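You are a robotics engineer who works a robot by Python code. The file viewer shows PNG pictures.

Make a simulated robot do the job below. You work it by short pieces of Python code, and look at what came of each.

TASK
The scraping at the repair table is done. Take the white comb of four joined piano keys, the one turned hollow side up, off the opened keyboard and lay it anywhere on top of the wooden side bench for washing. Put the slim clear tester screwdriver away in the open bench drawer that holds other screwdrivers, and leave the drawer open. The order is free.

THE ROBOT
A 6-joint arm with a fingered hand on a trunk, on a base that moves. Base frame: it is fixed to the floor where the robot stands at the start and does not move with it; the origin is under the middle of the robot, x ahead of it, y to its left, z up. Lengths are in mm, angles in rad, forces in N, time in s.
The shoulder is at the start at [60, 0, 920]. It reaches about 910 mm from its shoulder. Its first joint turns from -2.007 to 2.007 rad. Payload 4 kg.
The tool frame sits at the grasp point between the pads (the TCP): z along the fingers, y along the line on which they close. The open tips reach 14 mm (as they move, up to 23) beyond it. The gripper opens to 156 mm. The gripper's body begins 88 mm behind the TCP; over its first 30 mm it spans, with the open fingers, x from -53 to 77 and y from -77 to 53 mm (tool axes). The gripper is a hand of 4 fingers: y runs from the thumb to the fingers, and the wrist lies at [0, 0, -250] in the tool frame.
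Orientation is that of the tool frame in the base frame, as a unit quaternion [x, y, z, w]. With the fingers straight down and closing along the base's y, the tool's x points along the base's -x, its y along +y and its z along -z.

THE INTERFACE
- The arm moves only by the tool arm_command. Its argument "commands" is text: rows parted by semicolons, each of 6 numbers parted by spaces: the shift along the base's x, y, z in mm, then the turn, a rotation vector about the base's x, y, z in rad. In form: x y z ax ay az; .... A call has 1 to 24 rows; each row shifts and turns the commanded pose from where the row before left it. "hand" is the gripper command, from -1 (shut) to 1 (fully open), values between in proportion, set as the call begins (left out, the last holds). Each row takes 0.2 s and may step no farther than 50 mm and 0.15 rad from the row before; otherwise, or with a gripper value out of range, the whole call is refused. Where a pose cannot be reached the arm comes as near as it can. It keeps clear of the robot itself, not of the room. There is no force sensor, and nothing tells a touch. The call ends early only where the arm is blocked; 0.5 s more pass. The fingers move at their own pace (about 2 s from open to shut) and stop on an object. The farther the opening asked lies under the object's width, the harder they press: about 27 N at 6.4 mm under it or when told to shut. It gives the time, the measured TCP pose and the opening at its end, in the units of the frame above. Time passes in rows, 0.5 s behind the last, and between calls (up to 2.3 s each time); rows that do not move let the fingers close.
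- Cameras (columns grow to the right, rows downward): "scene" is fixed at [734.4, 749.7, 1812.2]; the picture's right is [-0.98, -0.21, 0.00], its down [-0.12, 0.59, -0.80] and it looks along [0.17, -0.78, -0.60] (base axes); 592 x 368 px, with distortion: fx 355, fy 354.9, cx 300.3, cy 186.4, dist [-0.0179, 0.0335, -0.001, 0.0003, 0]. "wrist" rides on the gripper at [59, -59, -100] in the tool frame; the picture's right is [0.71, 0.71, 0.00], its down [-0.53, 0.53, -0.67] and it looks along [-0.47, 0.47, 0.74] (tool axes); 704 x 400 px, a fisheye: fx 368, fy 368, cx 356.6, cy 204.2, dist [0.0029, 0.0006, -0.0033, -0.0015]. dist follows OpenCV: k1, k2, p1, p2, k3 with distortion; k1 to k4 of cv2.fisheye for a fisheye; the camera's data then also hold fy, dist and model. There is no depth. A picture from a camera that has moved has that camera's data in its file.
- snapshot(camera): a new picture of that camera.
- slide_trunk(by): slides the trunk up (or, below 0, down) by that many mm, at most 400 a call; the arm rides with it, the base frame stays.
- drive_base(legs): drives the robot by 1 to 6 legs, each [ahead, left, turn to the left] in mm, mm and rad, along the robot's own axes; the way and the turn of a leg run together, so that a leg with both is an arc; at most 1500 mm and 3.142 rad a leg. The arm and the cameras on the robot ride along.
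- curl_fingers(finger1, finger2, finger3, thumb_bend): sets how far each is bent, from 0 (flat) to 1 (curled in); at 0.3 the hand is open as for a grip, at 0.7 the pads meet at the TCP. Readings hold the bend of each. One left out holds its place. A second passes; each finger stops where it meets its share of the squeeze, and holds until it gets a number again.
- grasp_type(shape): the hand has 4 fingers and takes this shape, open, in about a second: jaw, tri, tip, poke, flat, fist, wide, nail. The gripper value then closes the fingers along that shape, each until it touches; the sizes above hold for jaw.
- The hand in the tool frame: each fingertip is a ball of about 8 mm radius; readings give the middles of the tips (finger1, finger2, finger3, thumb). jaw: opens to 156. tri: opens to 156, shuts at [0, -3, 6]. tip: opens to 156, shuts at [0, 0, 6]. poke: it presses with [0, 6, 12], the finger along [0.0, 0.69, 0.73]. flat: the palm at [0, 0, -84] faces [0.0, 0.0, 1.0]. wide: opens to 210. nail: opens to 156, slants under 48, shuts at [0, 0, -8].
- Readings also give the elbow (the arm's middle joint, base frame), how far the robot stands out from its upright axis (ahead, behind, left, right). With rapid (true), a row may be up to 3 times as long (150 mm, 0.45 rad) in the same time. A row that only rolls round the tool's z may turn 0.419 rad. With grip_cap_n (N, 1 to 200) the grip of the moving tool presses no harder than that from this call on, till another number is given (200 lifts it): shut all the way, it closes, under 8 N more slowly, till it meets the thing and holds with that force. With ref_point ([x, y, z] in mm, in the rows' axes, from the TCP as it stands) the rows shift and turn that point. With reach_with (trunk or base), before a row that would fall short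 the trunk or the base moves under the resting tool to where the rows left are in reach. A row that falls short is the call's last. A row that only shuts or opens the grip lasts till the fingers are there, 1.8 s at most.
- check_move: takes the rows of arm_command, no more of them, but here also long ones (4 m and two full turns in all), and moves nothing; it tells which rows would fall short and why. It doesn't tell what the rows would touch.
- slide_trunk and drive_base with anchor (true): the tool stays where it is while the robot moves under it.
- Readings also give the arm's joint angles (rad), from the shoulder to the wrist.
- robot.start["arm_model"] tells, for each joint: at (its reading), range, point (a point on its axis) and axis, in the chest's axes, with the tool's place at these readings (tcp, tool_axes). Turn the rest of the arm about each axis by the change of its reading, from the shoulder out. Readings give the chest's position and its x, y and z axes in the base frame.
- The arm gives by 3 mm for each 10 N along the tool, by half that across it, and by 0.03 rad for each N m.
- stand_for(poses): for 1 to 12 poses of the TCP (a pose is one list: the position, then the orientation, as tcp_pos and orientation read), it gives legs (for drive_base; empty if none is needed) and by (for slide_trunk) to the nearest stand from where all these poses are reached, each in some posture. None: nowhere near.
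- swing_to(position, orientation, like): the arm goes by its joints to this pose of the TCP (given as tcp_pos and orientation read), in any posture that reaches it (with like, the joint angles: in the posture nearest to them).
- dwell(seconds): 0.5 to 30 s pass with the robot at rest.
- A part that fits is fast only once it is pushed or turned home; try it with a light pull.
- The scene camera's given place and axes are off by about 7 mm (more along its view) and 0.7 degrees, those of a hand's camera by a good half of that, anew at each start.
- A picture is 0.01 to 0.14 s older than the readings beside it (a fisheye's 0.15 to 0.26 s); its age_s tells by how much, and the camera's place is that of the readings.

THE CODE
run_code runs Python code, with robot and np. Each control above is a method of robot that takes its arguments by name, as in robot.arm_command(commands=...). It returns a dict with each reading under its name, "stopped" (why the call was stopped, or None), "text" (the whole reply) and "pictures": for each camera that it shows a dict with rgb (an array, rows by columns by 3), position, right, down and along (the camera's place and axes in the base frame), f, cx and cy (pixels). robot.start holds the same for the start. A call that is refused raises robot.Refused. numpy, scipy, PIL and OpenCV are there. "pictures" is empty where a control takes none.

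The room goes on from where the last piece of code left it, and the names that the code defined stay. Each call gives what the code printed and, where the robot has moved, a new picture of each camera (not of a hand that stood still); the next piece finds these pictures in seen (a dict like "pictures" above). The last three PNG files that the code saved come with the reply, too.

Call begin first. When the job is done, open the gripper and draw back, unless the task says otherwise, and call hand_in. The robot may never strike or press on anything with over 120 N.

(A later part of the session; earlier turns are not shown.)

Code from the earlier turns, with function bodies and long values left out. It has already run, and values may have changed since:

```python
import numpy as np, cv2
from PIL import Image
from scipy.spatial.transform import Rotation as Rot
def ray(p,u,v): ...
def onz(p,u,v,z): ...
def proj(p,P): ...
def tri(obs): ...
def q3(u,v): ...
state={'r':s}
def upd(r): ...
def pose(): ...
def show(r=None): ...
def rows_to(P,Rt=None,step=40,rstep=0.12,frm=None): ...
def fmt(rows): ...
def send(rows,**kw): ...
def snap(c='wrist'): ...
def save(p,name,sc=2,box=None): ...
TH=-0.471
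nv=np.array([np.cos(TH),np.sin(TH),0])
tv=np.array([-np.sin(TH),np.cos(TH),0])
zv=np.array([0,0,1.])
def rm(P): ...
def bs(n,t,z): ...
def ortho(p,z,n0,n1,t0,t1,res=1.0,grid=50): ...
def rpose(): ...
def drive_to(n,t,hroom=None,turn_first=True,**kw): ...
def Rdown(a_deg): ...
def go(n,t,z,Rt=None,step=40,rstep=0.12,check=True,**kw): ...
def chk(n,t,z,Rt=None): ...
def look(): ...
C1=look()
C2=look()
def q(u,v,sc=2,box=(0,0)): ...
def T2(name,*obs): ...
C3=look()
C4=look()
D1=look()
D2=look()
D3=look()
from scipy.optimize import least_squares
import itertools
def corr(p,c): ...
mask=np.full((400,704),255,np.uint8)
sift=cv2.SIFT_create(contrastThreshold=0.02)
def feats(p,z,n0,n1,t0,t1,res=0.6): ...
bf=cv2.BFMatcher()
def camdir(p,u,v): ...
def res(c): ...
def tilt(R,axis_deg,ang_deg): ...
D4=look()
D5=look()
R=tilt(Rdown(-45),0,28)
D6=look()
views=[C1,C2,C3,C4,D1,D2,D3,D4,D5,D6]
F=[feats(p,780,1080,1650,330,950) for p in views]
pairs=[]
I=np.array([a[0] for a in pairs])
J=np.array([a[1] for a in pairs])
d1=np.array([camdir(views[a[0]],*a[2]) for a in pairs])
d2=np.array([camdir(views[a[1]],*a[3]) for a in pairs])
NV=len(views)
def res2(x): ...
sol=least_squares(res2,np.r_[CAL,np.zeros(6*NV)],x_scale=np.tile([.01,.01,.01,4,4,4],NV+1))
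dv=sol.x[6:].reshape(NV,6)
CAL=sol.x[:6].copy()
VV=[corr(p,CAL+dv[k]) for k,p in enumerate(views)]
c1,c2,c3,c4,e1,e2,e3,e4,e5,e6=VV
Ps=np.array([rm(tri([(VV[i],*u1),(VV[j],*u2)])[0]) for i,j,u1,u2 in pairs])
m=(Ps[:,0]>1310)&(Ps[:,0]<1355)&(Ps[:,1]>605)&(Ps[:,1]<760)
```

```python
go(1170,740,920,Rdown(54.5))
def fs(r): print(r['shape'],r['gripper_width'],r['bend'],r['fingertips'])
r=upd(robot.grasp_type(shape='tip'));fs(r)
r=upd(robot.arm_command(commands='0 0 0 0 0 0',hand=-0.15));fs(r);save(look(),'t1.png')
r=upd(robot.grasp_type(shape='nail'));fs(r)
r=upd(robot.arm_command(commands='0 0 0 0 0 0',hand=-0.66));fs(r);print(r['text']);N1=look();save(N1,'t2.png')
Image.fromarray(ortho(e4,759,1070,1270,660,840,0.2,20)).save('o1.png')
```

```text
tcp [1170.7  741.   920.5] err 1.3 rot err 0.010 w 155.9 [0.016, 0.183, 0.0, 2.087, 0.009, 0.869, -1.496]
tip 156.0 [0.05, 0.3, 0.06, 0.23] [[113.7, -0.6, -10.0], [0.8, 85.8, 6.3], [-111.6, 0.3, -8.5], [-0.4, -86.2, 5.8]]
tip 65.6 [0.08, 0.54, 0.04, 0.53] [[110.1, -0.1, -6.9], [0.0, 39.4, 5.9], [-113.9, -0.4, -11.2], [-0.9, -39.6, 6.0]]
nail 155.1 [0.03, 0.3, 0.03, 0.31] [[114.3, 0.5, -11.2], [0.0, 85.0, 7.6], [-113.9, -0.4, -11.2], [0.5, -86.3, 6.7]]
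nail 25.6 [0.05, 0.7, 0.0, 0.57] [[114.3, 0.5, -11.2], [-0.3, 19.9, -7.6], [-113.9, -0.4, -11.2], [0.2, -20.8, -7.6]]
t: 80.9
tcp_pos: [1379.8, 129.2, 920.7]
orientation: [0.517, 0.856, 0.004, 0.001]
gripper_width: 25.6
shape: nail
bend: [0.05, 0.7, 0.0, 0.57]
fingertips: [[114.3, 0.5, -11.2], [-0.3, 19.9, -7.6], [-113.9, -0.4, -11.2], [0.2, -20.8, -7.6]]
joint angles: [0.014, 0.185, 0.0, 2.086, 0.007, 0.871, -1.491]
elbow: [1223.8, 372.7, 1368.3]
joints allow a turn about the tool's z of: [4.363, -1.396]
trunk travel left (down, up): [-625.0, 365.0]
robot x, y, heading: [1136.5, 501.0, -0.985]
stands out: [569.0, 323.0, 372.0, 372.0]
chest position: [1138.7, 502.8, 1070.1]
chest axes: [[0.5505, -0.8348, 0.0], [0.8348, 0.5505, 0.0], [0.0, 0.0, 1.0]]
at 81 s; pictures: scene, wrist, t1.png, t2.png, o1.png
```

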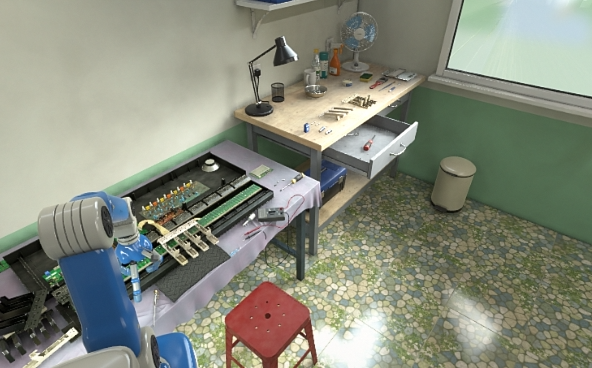

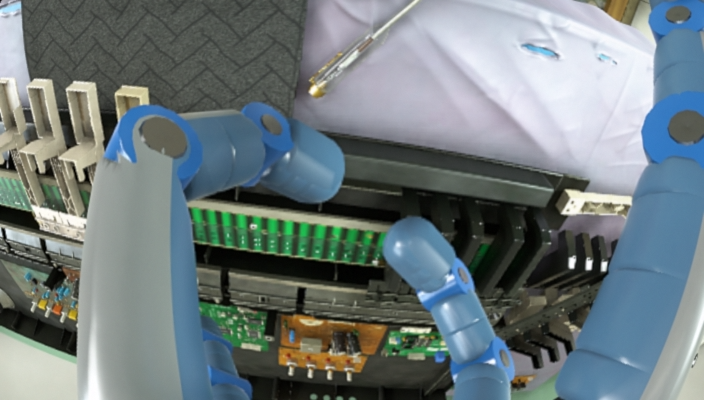

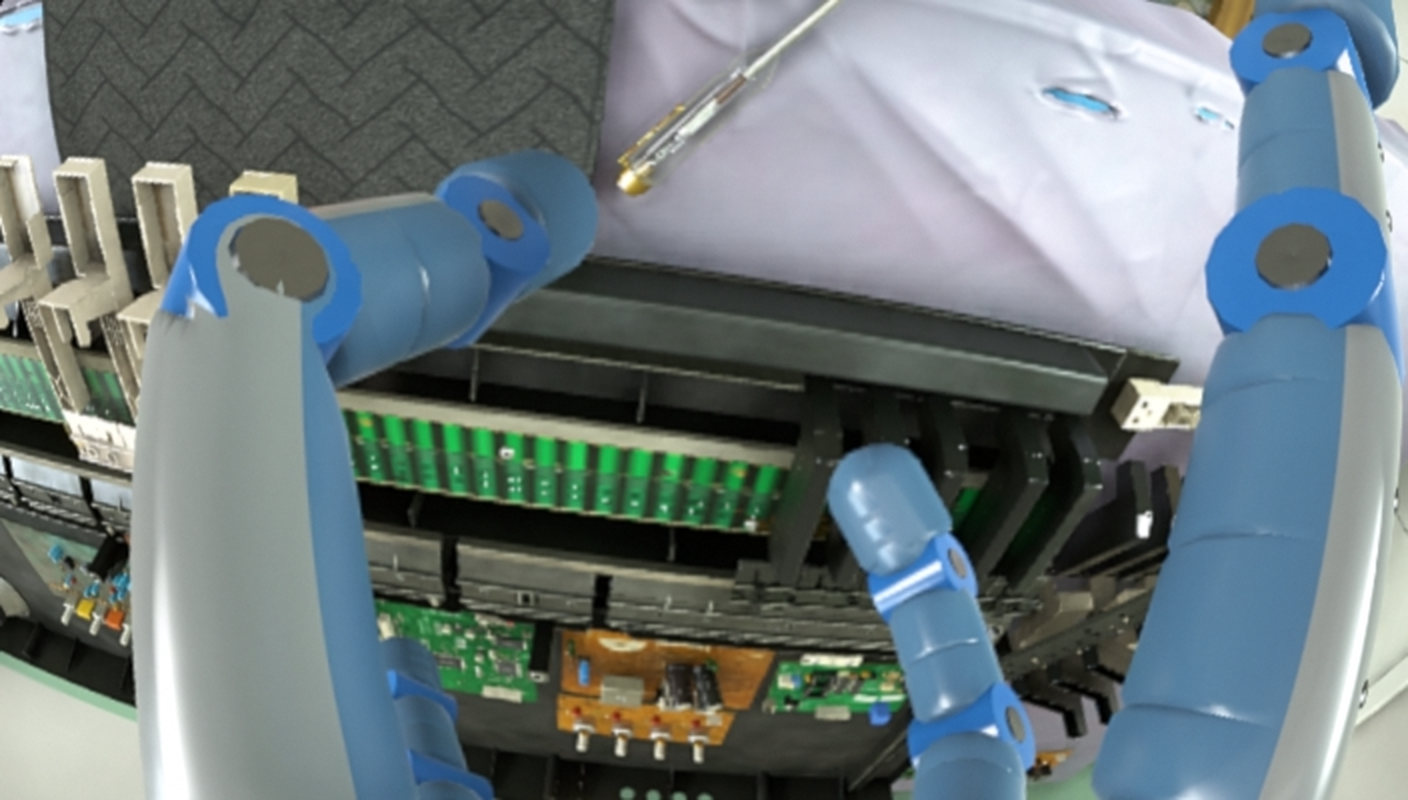

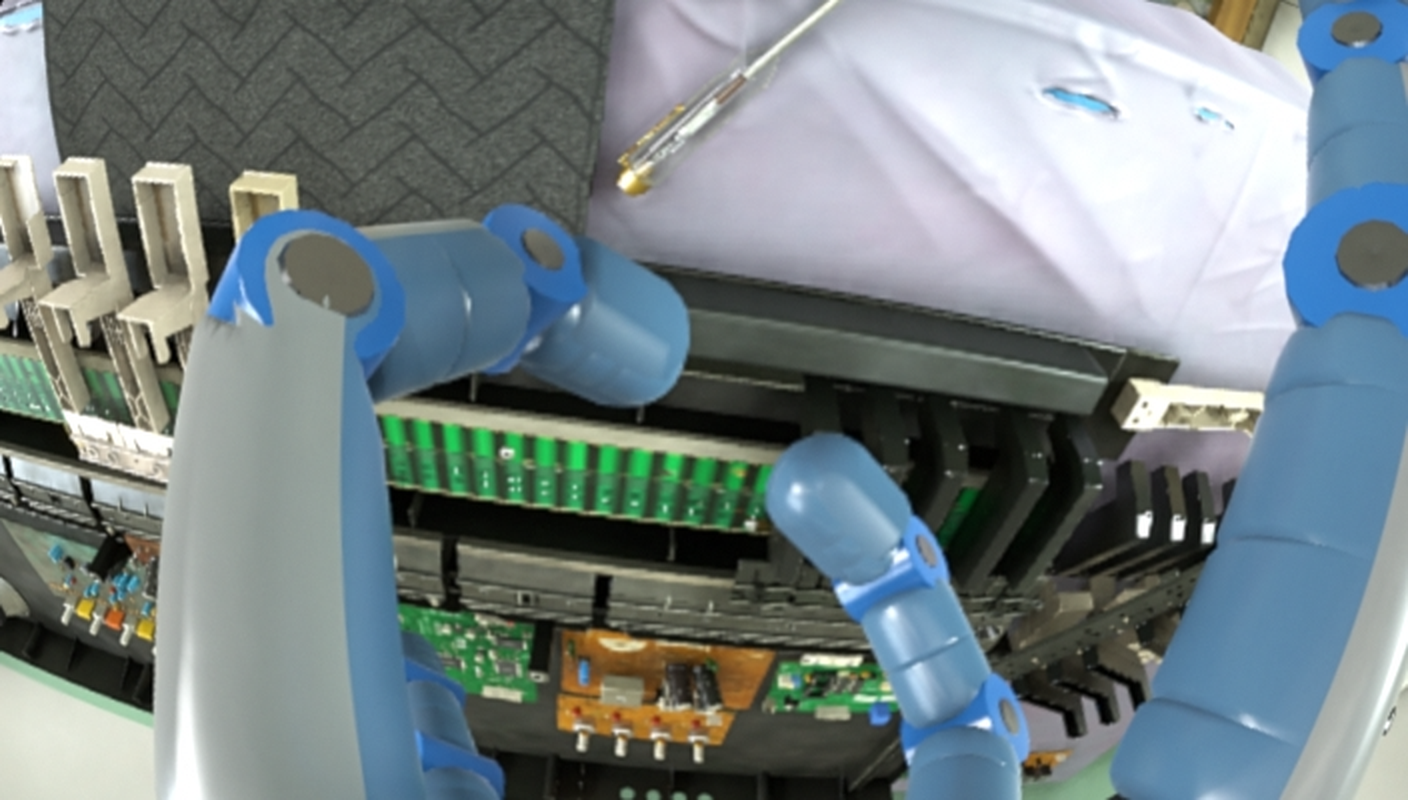

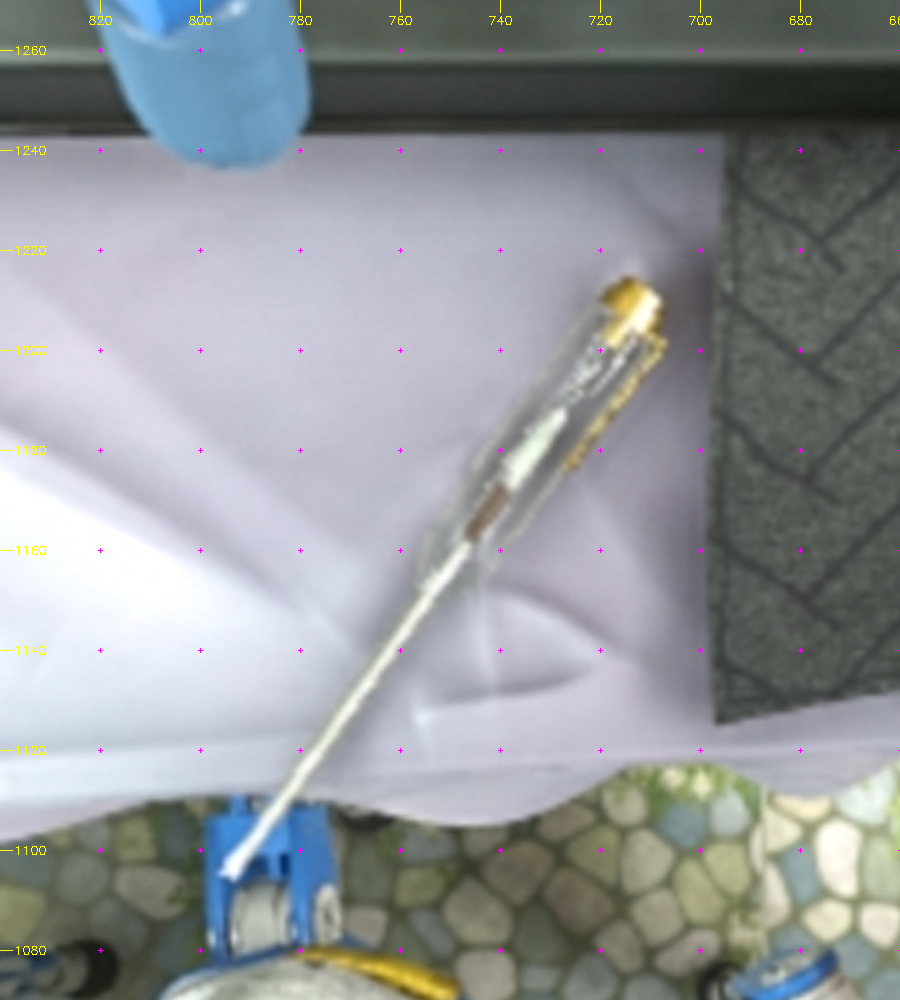

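```python
def edge_nz(*obs):
    A=[];b=[]
    for p,u,v in obs:
        o,d=ray(p,*q(u,v));o=rm(o);d=rm(d);n=np.array([d[2],-d[0]]);n/=np.linalg.norm(n);A.append(n);b.append(n@o[[0,2]])
    x=np.linalg.lstsq(np.array(A),np.array(b),rcond=None)[0];return x,np.array(A)@x-b
print(edge_nz((e2,700,385),(e6,843,250),(e4,735,562)))
print(edge_nz((e2,700,430),(e6,860,250),(e4,735,592)))
print(edge_nz((e2,700,470),(e6,916,250),(e4,735,640)))
print(edge_nz((e2,700,487),(e6,943,250),(e4,735,660)))
print(edge_nz((e2,700,535),(e6,1018,250),(e4,735,733)))
r=upd(robot.grasp_type(shape='jaw'));fs(r)
r=upd(robot.arm_command(commands='0 0 0 0 0 0',hand=-0.42));fs(r)
go(1176,736.5,880,Rdown(54.5+45))
J1=look();fs(state['r']);save(J1,'t1.png')
```

```text
(array([1242.2,  761.5]), array([-0.1, -0.1,  0.1]))
(array([1243.6,  786.8]), array([ 0.3,  0.4, -0.6]))
(array([1262.4,  789.7]), array([ 0.7,  0.8, -1.4]))
(array([1271.7,  789.9]), array([ 1.1,  1.2, -2.2]))
(array([1299.6,  794. ]), array([ 0.1,  0.1, -0.1]))
jaw 150.3 [0.29, 0.31, 0.3, 0.32] [[87.4, 0.3, 5.8], [0.9, 83.8, 7.1], [-85.5, -0.1, 7.0], [-0.2, -83.7, 7.5]]
jaw 45.5 [0.59, 0.59, 0.58, 0.58] [[30.0, -0.5, 6.1], [0.4, 29.8, 5.6], [-30.5, 0.3, 5.0], [-0.2, -31.3, 5.4]]
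tcp [1175.3  737.6  879.9] err 1.3 rot err 0.005 w 45.2 [0.01, 0.279, 0.0, 2.1, -0.003, 0.761, -2.267]
jaw 45.2 [0.59, 0.59, 0.58, 0.58] [[30.0, -0.5, 6.1], [0.4, 29.8, 5.6], [-30.5, 0.3, 5.0], [-0.2, -31.3, 5.4]]
at 87 s; pictures: scene, wrist, t1.png
```

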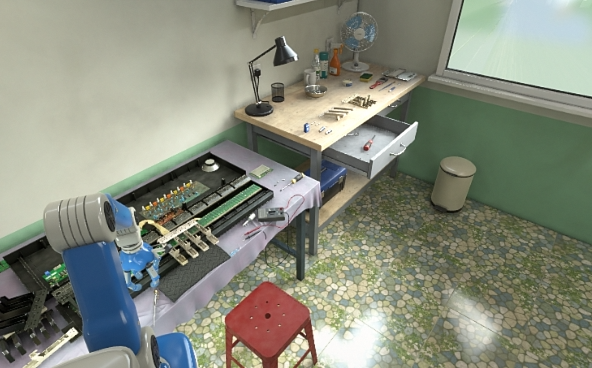

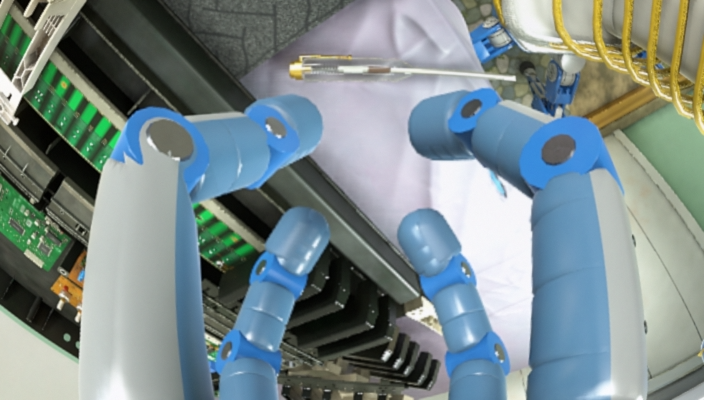

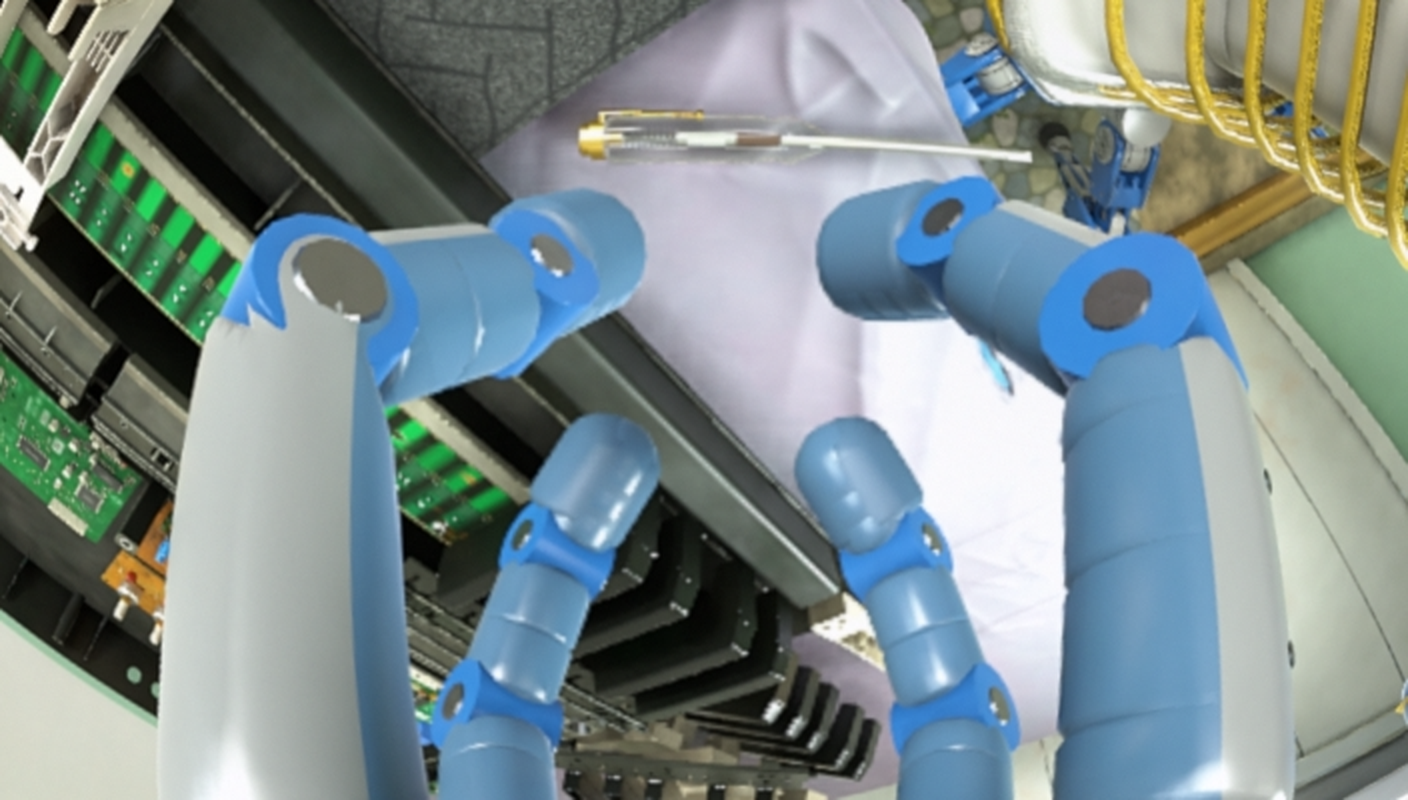

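```python
def toolcam(p):
    P,R=pose();o=dict(p);o['position']=R.inv().apply(p['position']-P)
    for k in ('right','down','along'):o[k]=R.inv().apply(p[k])
    return o
j1=corr(J1,CAL);tc=toolcam(j1)
def onplane(p,u,v,ax,val):
    o,d=ray(p,u,v);return o+d*(val-o[ax])/d[ax]
for off in (9,11):
  print('thumb',[onplane(tc,*q(u,v),0,off) for u,v in [(550,256),(340,280)]])
  print('f1',[onplane(tc,*q(u,v),1,-off) for u,v in [(943,216),(1116,298)]])
  print('f3',[onplane(tc,*q(u,v),1,-off) for u,v in [(522,535),(453,698)]])
  print('f2',[onplane(tc,*q(u,v),0,off) for u,v in [(932,541),(1000,706)]])
def overlay(p,pts,name,sc=2,box=None,rad=None):
    im=p['rgb'];b=box or (0,0,im.shape[1],im.shape[0])
    im=np.array(Image.fromarray(im[b[1]:b[3],b[0]:b[2]]).resize((int((b[2]-b[0])*sc),int((b[3]-b[1])*sc)),Image.LANCZOS))
    for P in pts:
        u,v=(proj(p,P)[0]-b[:2]+.5)*sc-.5
        cv2.drawMarker(im,(int(round(u)),int(round(v))),(255,0,0),cv2.MARKER_CROSS,8,1)
        if rad: cv2.circle(im,(int(round(u)),int(round(v))),int(rad/np.linalg.norm(P-p['position'])*p['f']*sc),(255,255,0),1)
    Image.fromarray(im).save(name)
overlay(tc,[np.array(x) for x in state['r']['fingertips']],'t1.png',3,(200,20,550,320),8)
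print(rm(onz(j1,*q(592,141),759)),rm(onz(j1,*q(1030,158),757)),rm(onz(j1,*q(757,139),759)))
```

```text
thumb [array([  9. , -42.3, -15.9]), array([  9. , -61. , -42.2])]
f1 [array([46.7, -9. , -9.1]), array([ 58.3,  -9. , -40.6])]
f3 [array([-46.3,  -9. ,  -9.7]), array([-59.9,  -9. , -40.2])]
f2 [array([  9. ,  44.6, -11.3]), array([  9. ,  58.6, -41.7])]
thumb [array([ 11. , -43. , -19.4]), array([ 11. , -60.9, -44.5])]
f1 [array([ 47. , -11. , -12.5]), array([ 58.2, -11. , -42.8])]
f3 [array([-42.2, -11. , -13.1]), array([-55.3, -11. , -42.4])]
f2 [array([ 11. ,  40. , -14.9]), array([ 11. ,  53.5, -44. ])]
[1209.4  712.3  759. ] [1094.8  794.4  757. ] [1167.7  741.4  759. ]
at 87 s; pictures: t1.png
```

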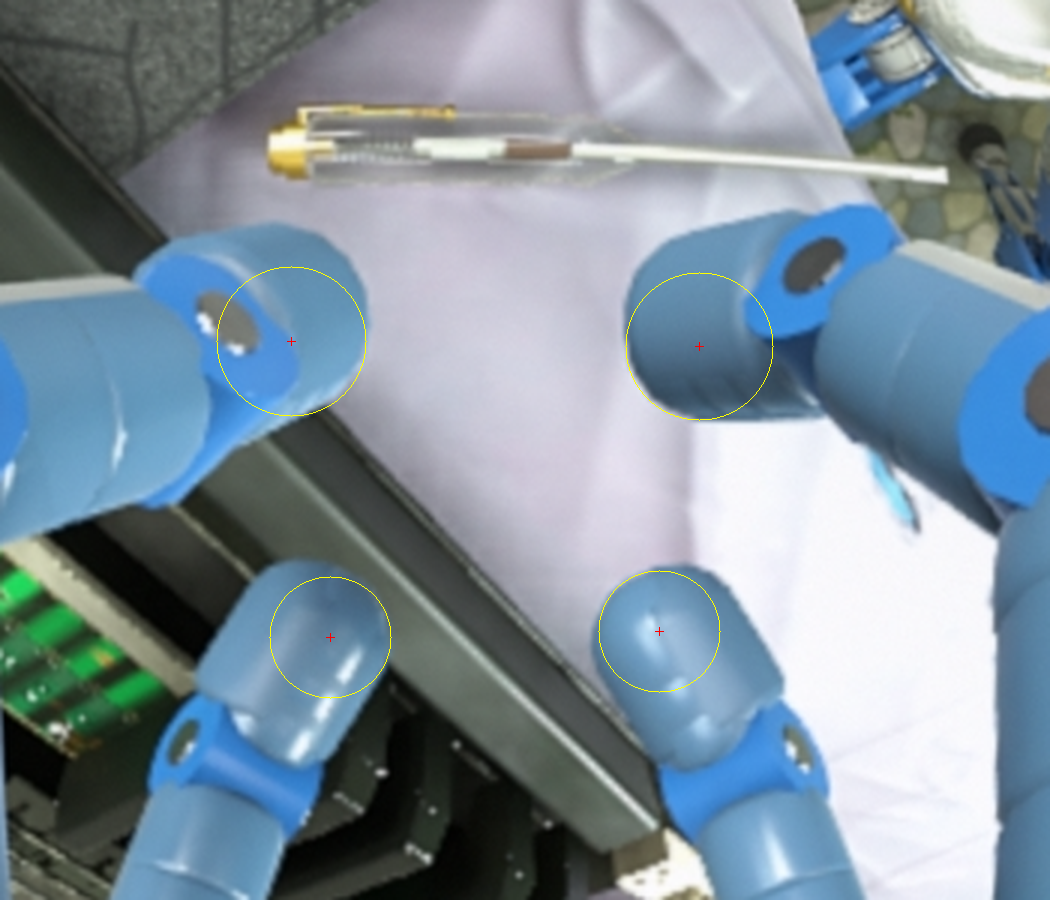

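```python
RS=Rdown(99.5)
go(1175.8,736.7,830,RS,step=25); upd(robot.dwell(seconds=0.5))
go(1175.8,736.7,790,RS,step=15); J2=look(); print(rm(pose()[0]))
j2=corr(J2,CAL)
P,R=pose()
tips=[P+R.apply(np.array(x)) for x in state['r']['fingertips']]
print([rm(x) for x in tips])
overlay(j2,[np.r_[x[:2],761] for x in tips]+[bs(1209.2,712.8,759),bs(1095,794.5,757)],'t1.png',3,(150,20,620,320))
```

```text
tcp [1174.8  737.2  826.7] err 3.5 rot err 0.006 w 45.2 [0.014, 0.403, 0.0, 2.117, -0.002, 0.62, -2.267]
tcp [1175.7  736.9  792.6] err 2.6 rot err 0.009 w 45.2 [0.017, 0.501, 0.0, 2.105, 0.003, 0.541, -2.274]
[1175.   735.2  792.1]
[array([1145.5,  729.8,  786.2]), array([1169.7,  764.6,  786.7]), array([1205. ,  740.6,  786.9]), array([1180.3,  704.4,  786.5])]
at 91 s; pictures: scene, wrist, t1.png
```

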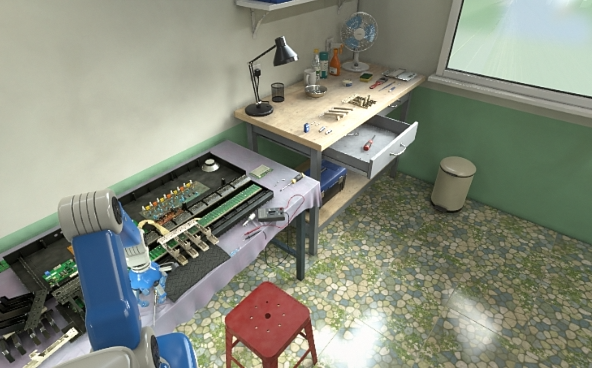

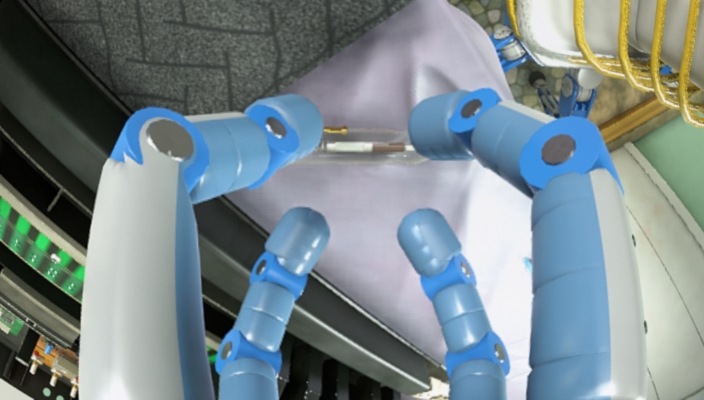

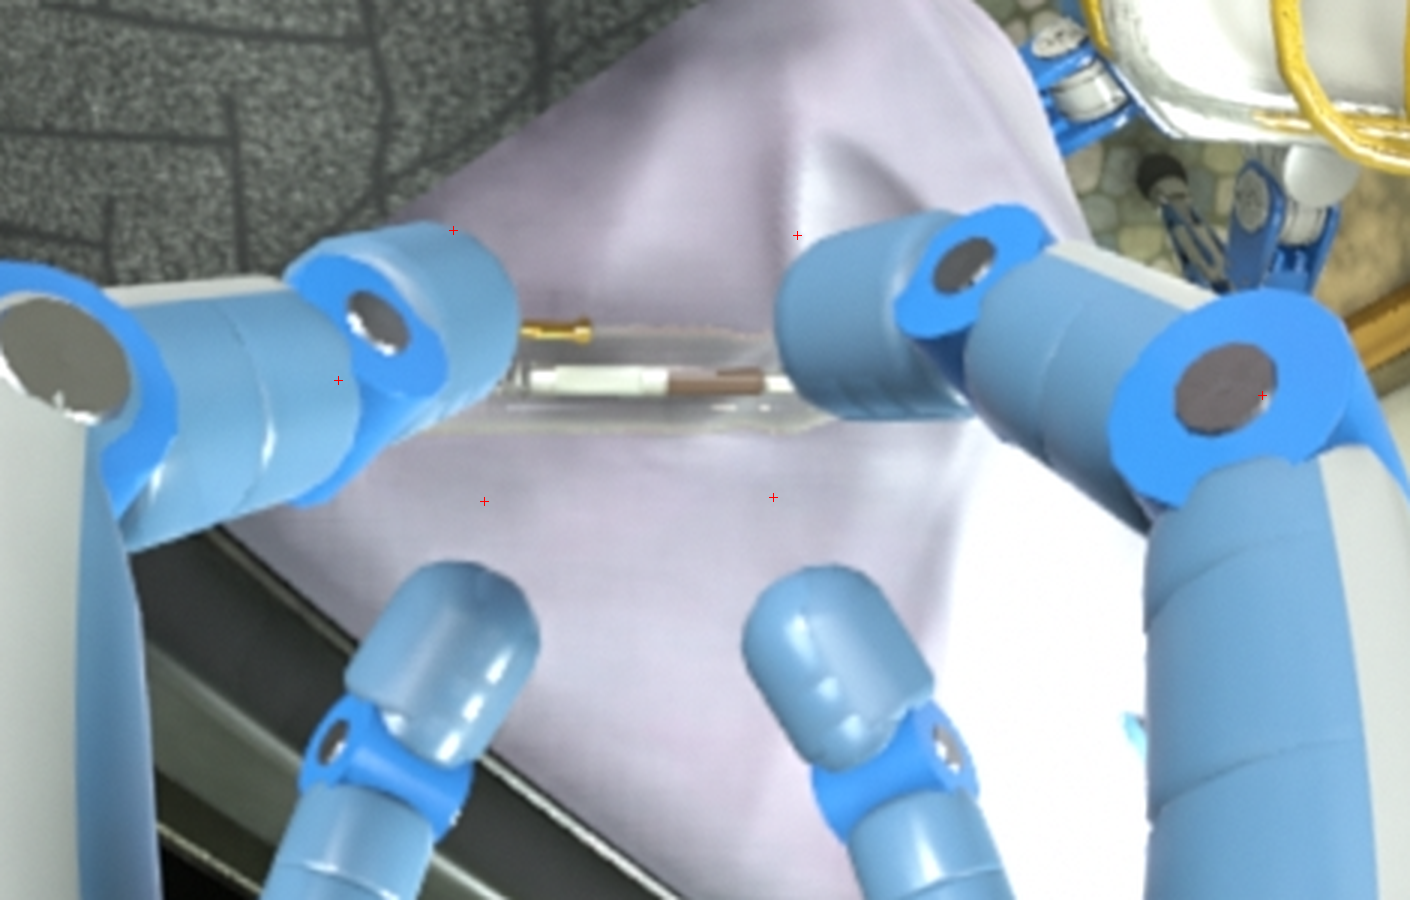

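```python
def rel(dn,dt,dz,n=1,rv=(0,0,0),**kw):
    d=np.r_[bs(dn,dt,dz),rv]/n
    return send([d]*n,**kw)
def st(): 
    r=upd(robot.dwell(seconds=0.5)); print(rm(r['tcp_pos']),r['gripper_width'],r['fingertips'],r['joint angles'][1:6:2]); return r
rel(1,1.2,-16,3);st()
for i in range(4):
    rel(0,0,-2);st()
save(snap(),'t1.png',3,(150,20,620,320))
```

```text
[1176.5  735.9  778.3] 45.2 [[30.0, -0.5, 6.1], [0.4, 29.8, 5.6], [-30.5, 0.3, 5.0], [-0.2, -31.3, 5.4]] [0.546, 2.094, 0.508]
[1176.2  736.8  776.4] 45.2 [[30.0, -0.5, 6.1], [0.4, 29.8, 5.6], [-30.5, 0.3, 5.0], [-0.2, -31.3, 5.4]] [0.548, 2.094, 0.504]
[1176.6  735.8  773.8] 45.2 [[30.0, -0.5, 6.1], [0.4, 29.8, 5.6], [-30.5, 0.3, 5.0], [-0.2, -31.3, 5.4]] [0.555, 2.089, 0.503]
[1177.7  735.   771.3] 45.2 [[30.0, -0.5, 6.1], [0.4, 29.8, 5.6], [-30.5, 0.3, 5.0], [-0.2, -31.3, 5.4]] [0.562, 2.089, 0.496]
[1177.9  736.   770.1] 45.2 [[30.0, -0.5, 6.1], [0.4, 29.8, 5.6], [-30.5, 0.3, 5.0], [-0.2, -31.3, 5.4]] [0.569, 2.086, 0.492]
at 96 s; pictures: scene, wrist, t1.png
```

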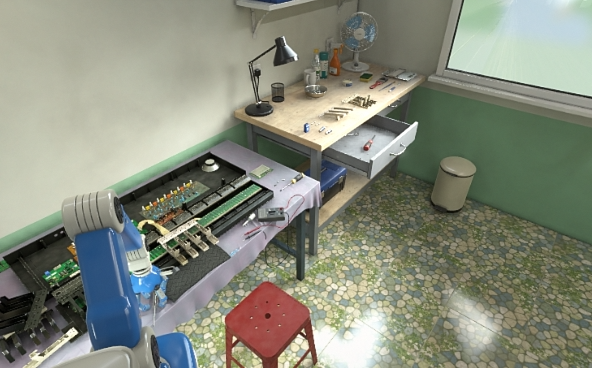

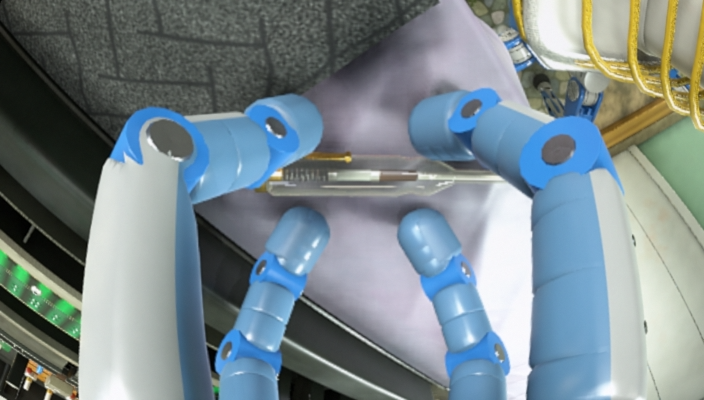

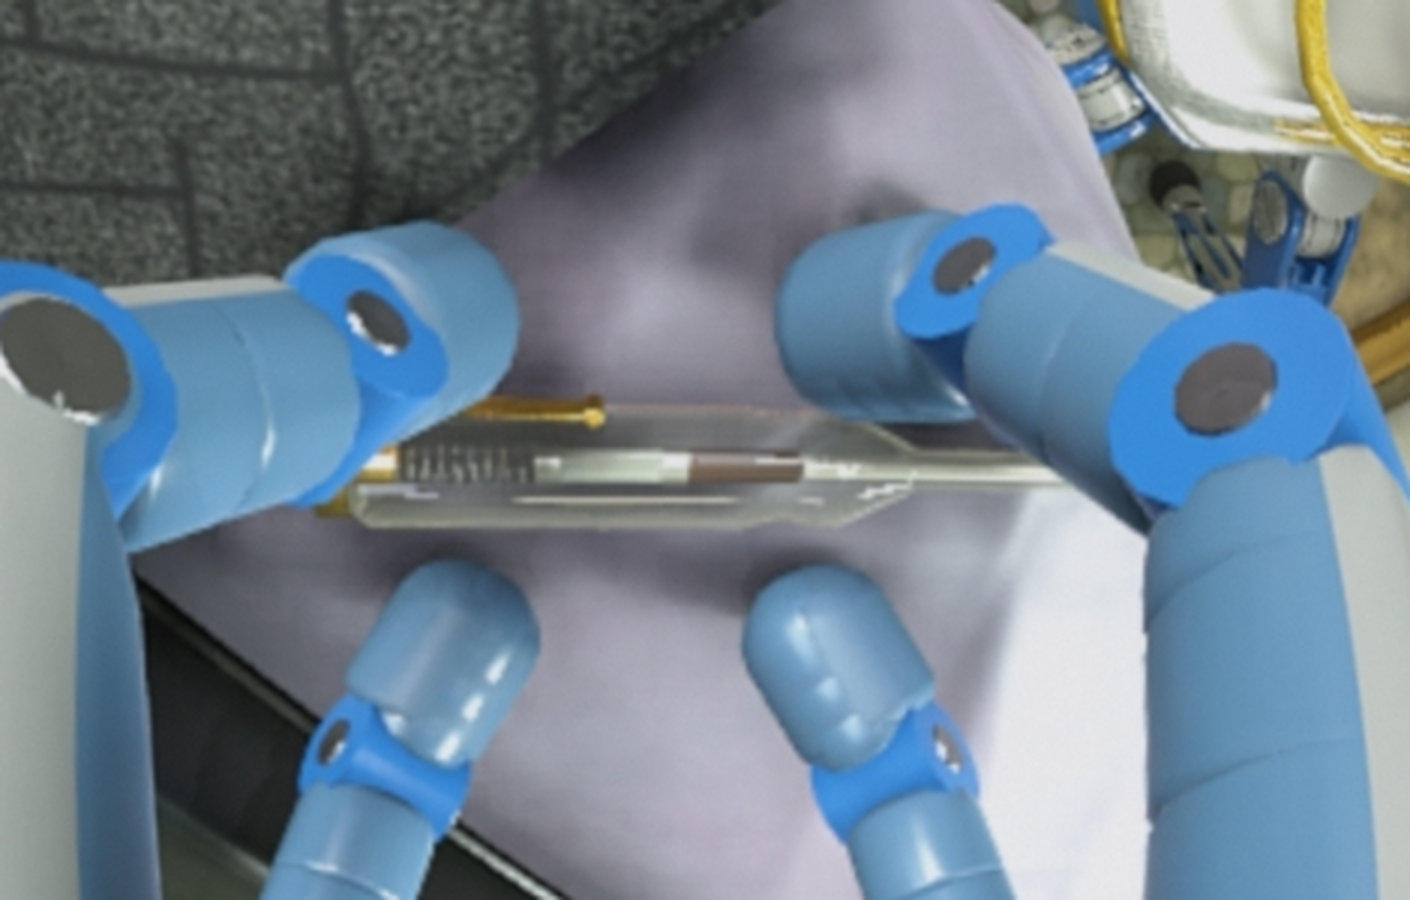

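```python
for i in range(3):
    rel(0,0,-2);r=st()
    if r['fingertips'][1]!=[0.4, 29.8, 5.6] or r['fingertips'][0]!=[30.0, -0.5, 6.1]: break
save(snap(),'t1.png',3,(150,20,620,320))
```

```text
[1178.4  735.5  768.4] 45.2 [[30.0, -0.5, 6.1], [0.4, 29.8, 5.6], [-30.5, 0.3, 5.0], [-0.2, -31.3, 5.4]] [0.574, 2.086, 0.489]
[1179.2  736.6  765.5] 45.2 [[30.0, -0.5, 6.1], [0.4, 29.8, 5.6], [-30.5, 0.3, 5.0], [-0.2, -31.3, 5.4]] [0.578, 2.086, 0.483]
[1179.2  736.9  765.1] 45.9 [[30.0, -0.5, 6.1], [0.4, 29.8, 5.6], [-30.5, 0.3, 5.0], [-0.2, -31.3, 5.4]] [0.578, 2.087, 0.476]
at 99 s; pictures: scene, wrist, t1.png
```

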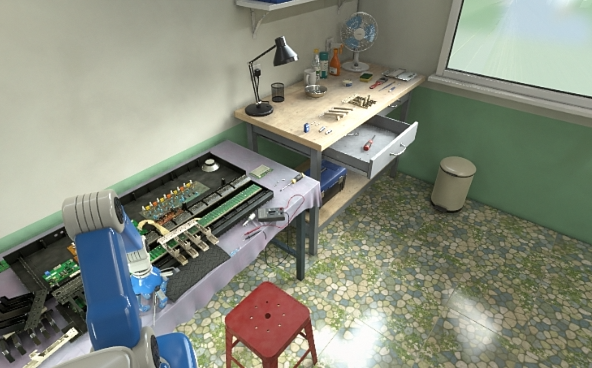

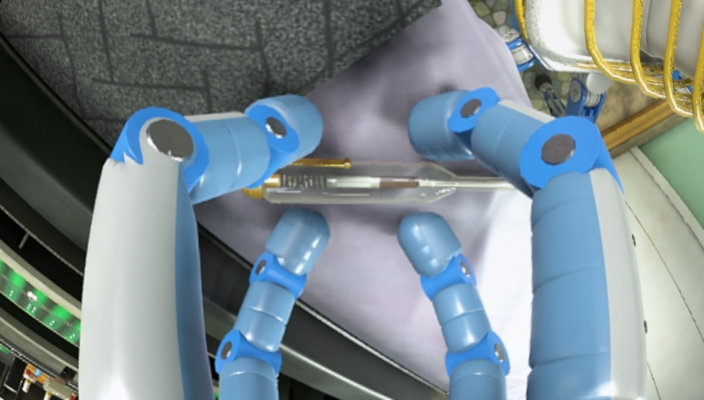

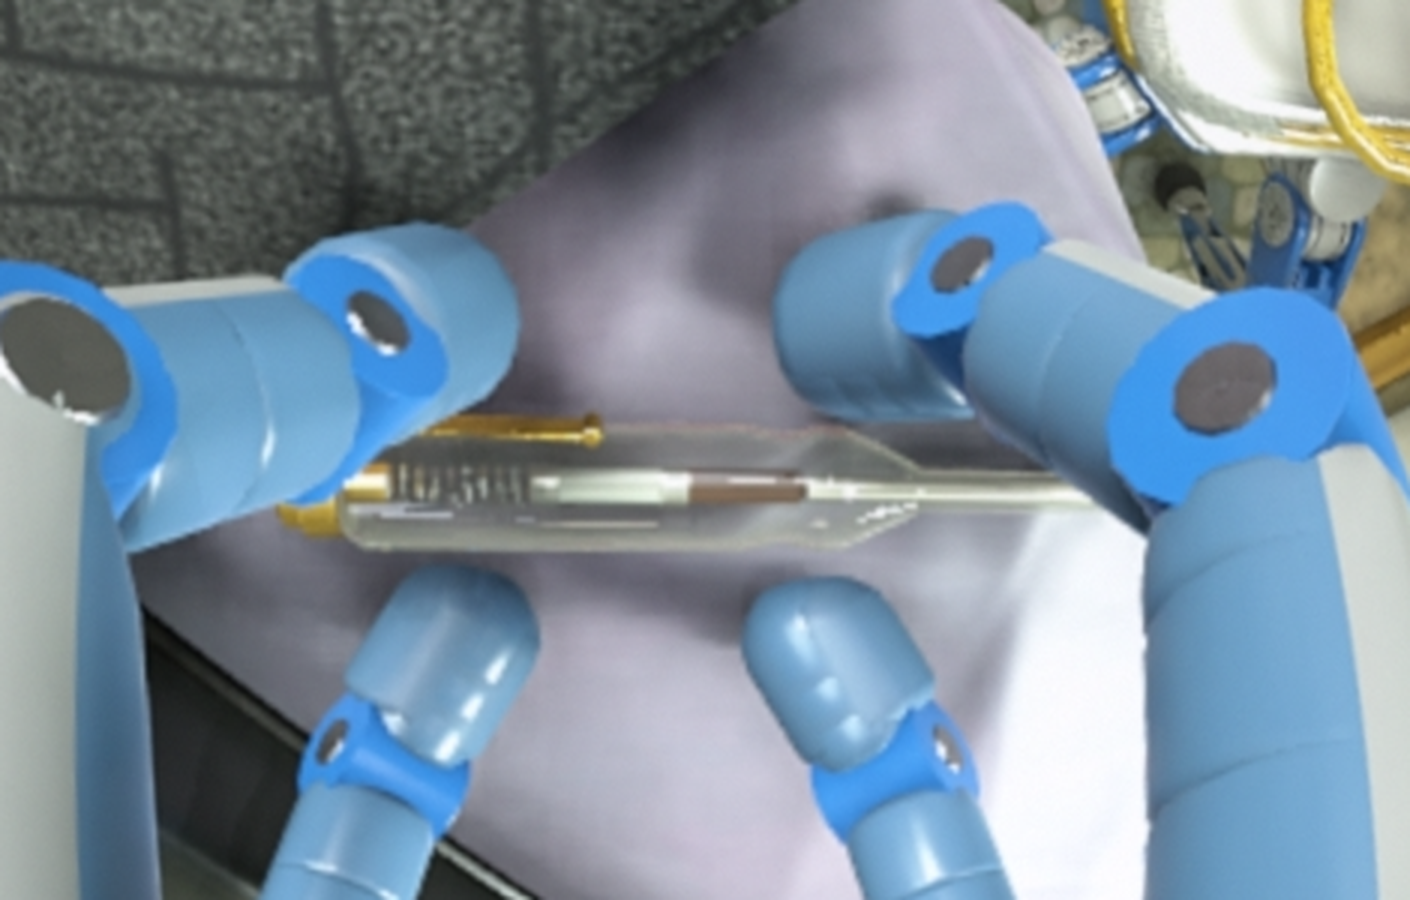

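```python
rel(-1.5,-1,1.3);st()
r=upd(robot.arm_command(commands='0 0 0 0 0 0',hand=-1,grip_cap_n=7));fs(r)
r=upd(robot.dwell(seconds=1.5));fs(r);st()
save(snap(),'t1.png',3,(150,20,620,320))
```

```text
[1175.4  736.6  765.9] 46.0 [[31.1, 0.3, 6.2], [0.4, 29.8, 5.6], [-30.8, 0.3, 6.1], [-0.2, -31.3, 5.4]] [0.576, 2.093, 0.478]
jaw 31.0 [0.62, 0.62, 0.61, 0.63] [[23.6, -0.1, 6.4], [0.1, 24.3, 6.3], [-25.4, 0.5, 5.8], [-0.1, -21.9, 6.3]]
jaw 22.6 [0.67, 0.65, 0.64, 0.64] [[16.3, -1.3, 4.9], [-1.1, 19.1, 6.3], [-21.5, 1.5, 5.1], [0.5, -18.7, 6.2]]
[1175.7  736.3  765.8] 22.1 [[16.3, -1.3, 4.9], [-1.1, 19.1, 6.3], [-20.7, 0.8, 6.1], [0.5, -18.7, 6.2]] [0.576, 2.091, 0.478]
at 103 s; pictures: scene, wrist, t1.png
```

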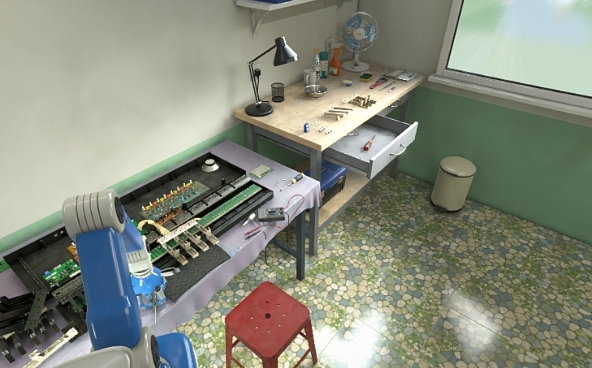

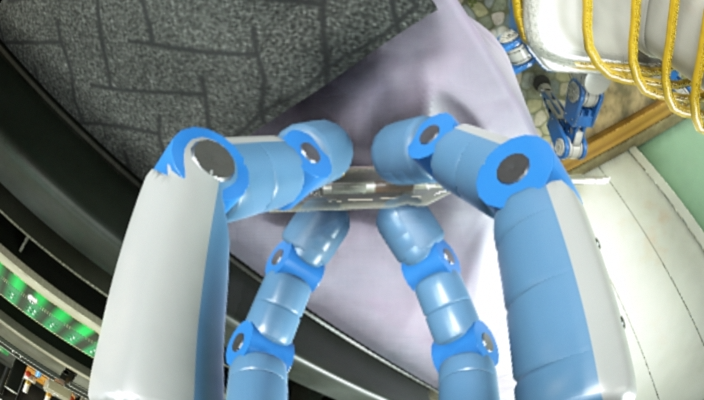

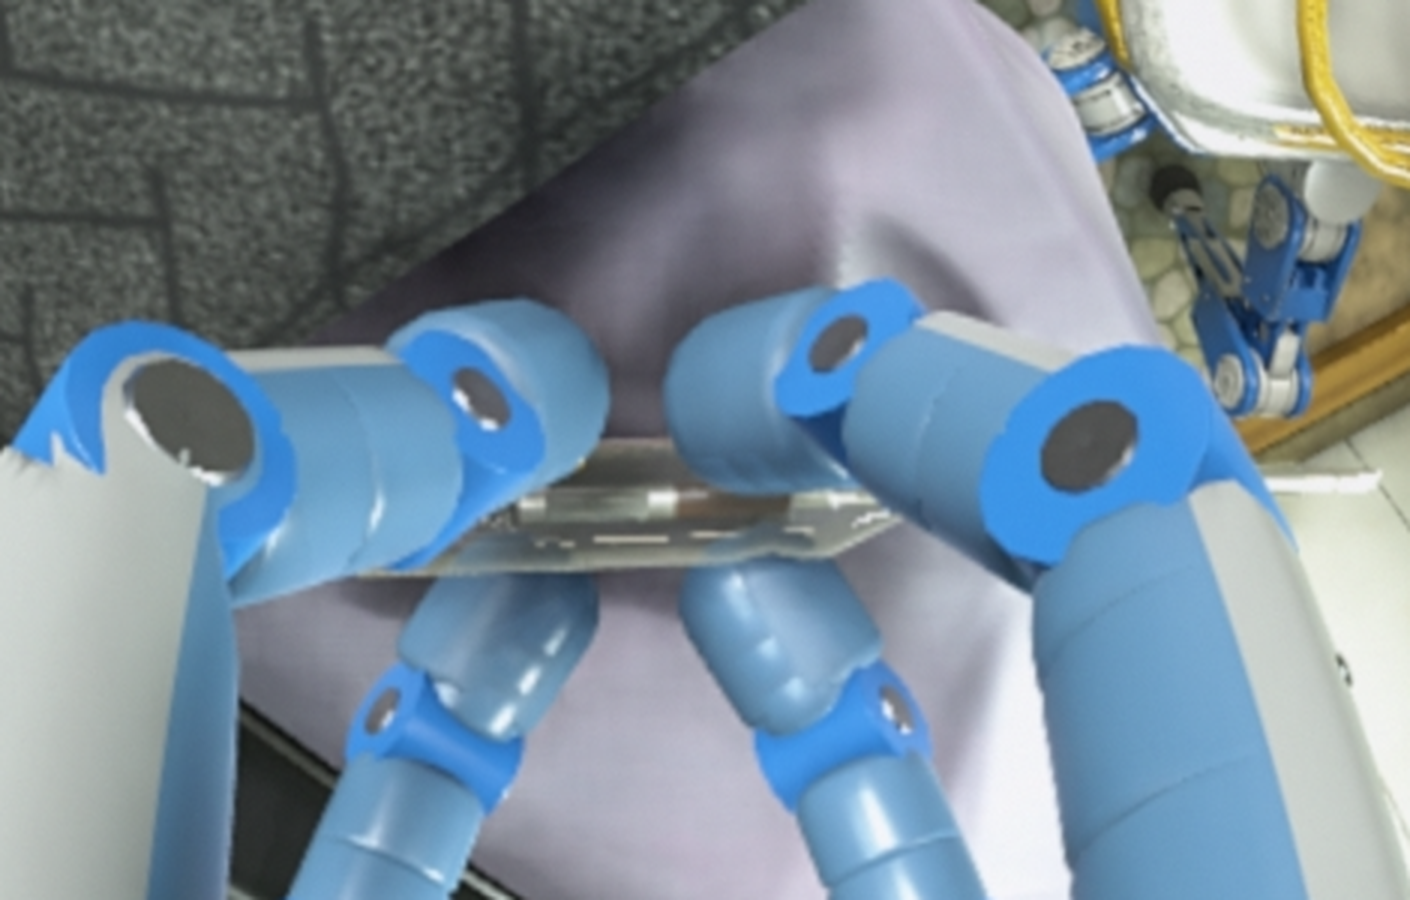

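```python
rel(0,0,24,4);st();a=snap()
upd(robot.dwell(seconds=3));st();b=snap()
Image.fromarray(np.vstack([a['rgb'][80:280,150:650],b['rgb'][80:280,150:650]])).resize((1250,1000),Image.LANCZOS).save('t1.png')
```

```text
[1176.   735.7  787.8] 22.8 [[16.3, -1.3, 4.9], [-1.1, 19.1, 6.3], [-20.7, 0.8, 6.1], [0.5, -18.7, 6.2]] [0.513, 2.101, 0.532]
[1175.8  735.8  787.7] 22.8 [[16.3, -1.3, 4.9], [-1.1, 19.1, 6.3], [-20.7, 0.8, 6.1], [0.5, -18.7, 6.2]] [0.515, 2.101, 0.532]
at 108 s; pictures: scene, wrist, t1.png
```

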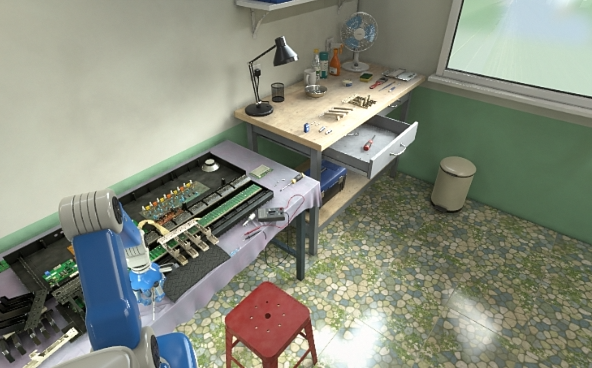

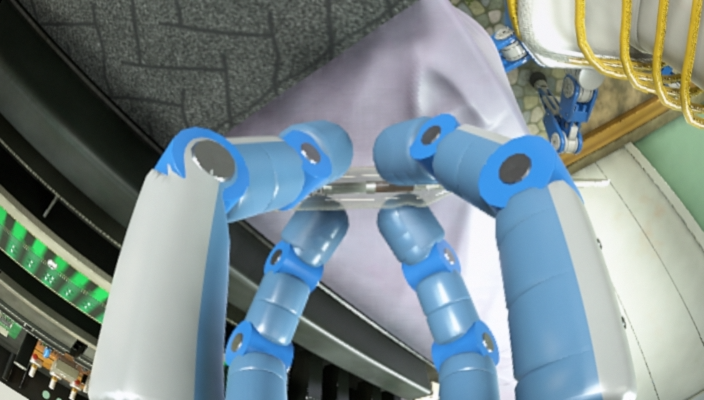

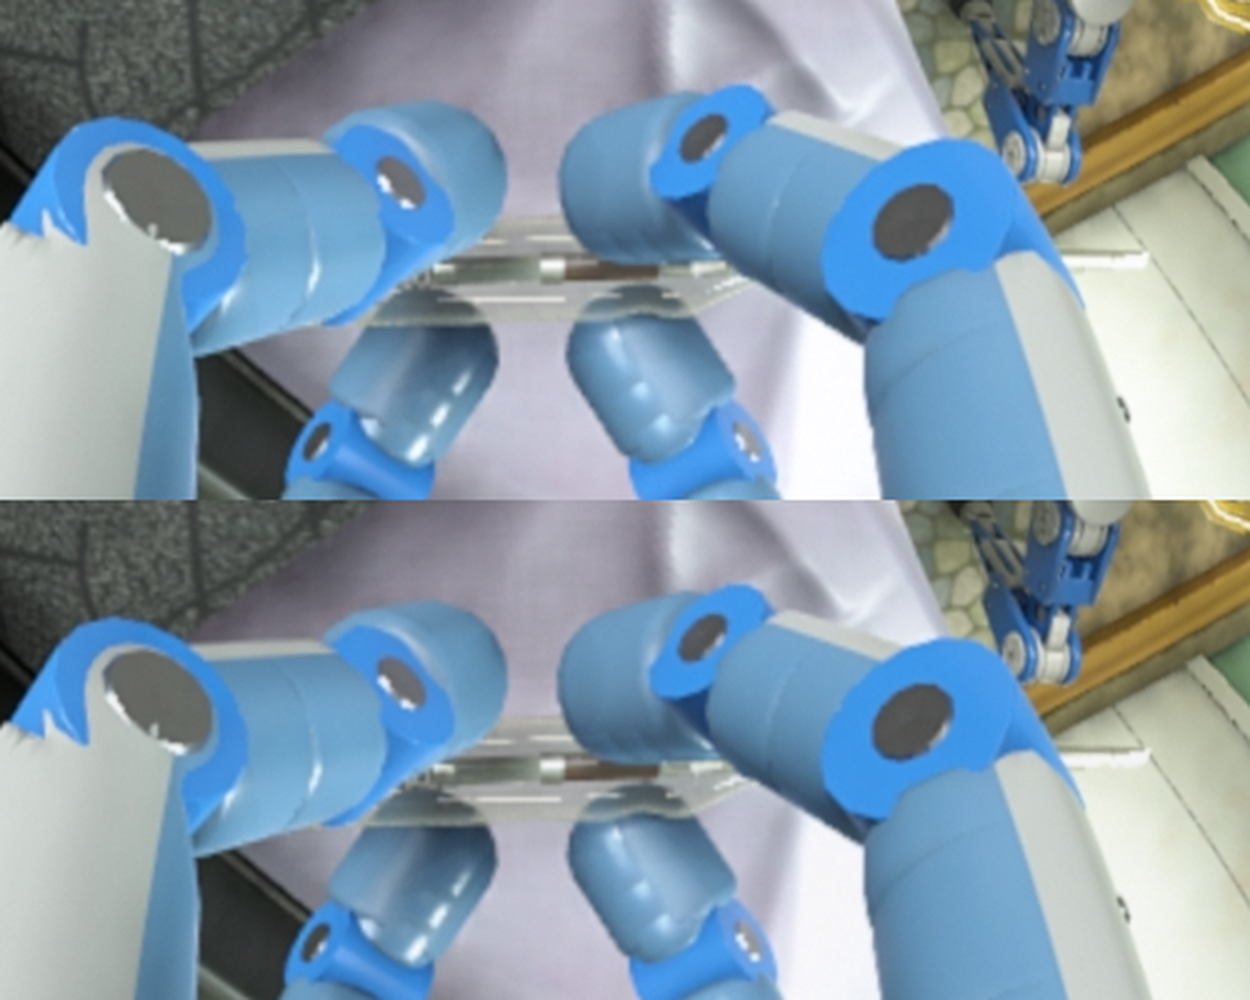

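```python
upd(robot.dwell(seconds=20));st();c=snap()
Image.fromarray(np.vstack([a['rgb'][130:230,280:640],c['rgb'][130:230,280:640]])).resize((1440,800),Image.LANCZOS).save('t1.png')
```

```text
[1175.8  735.8  787.7] 22.8 [[16.3, -1.3, 4.9], [-1.1, 19.1, 6.3], [-20.7, 0.8, 6.1], [0.5, -18.7, 6.2]] [0.515, 2.101, 0.532]
at 129 s; pictures: scene, wrist, t1.png
```

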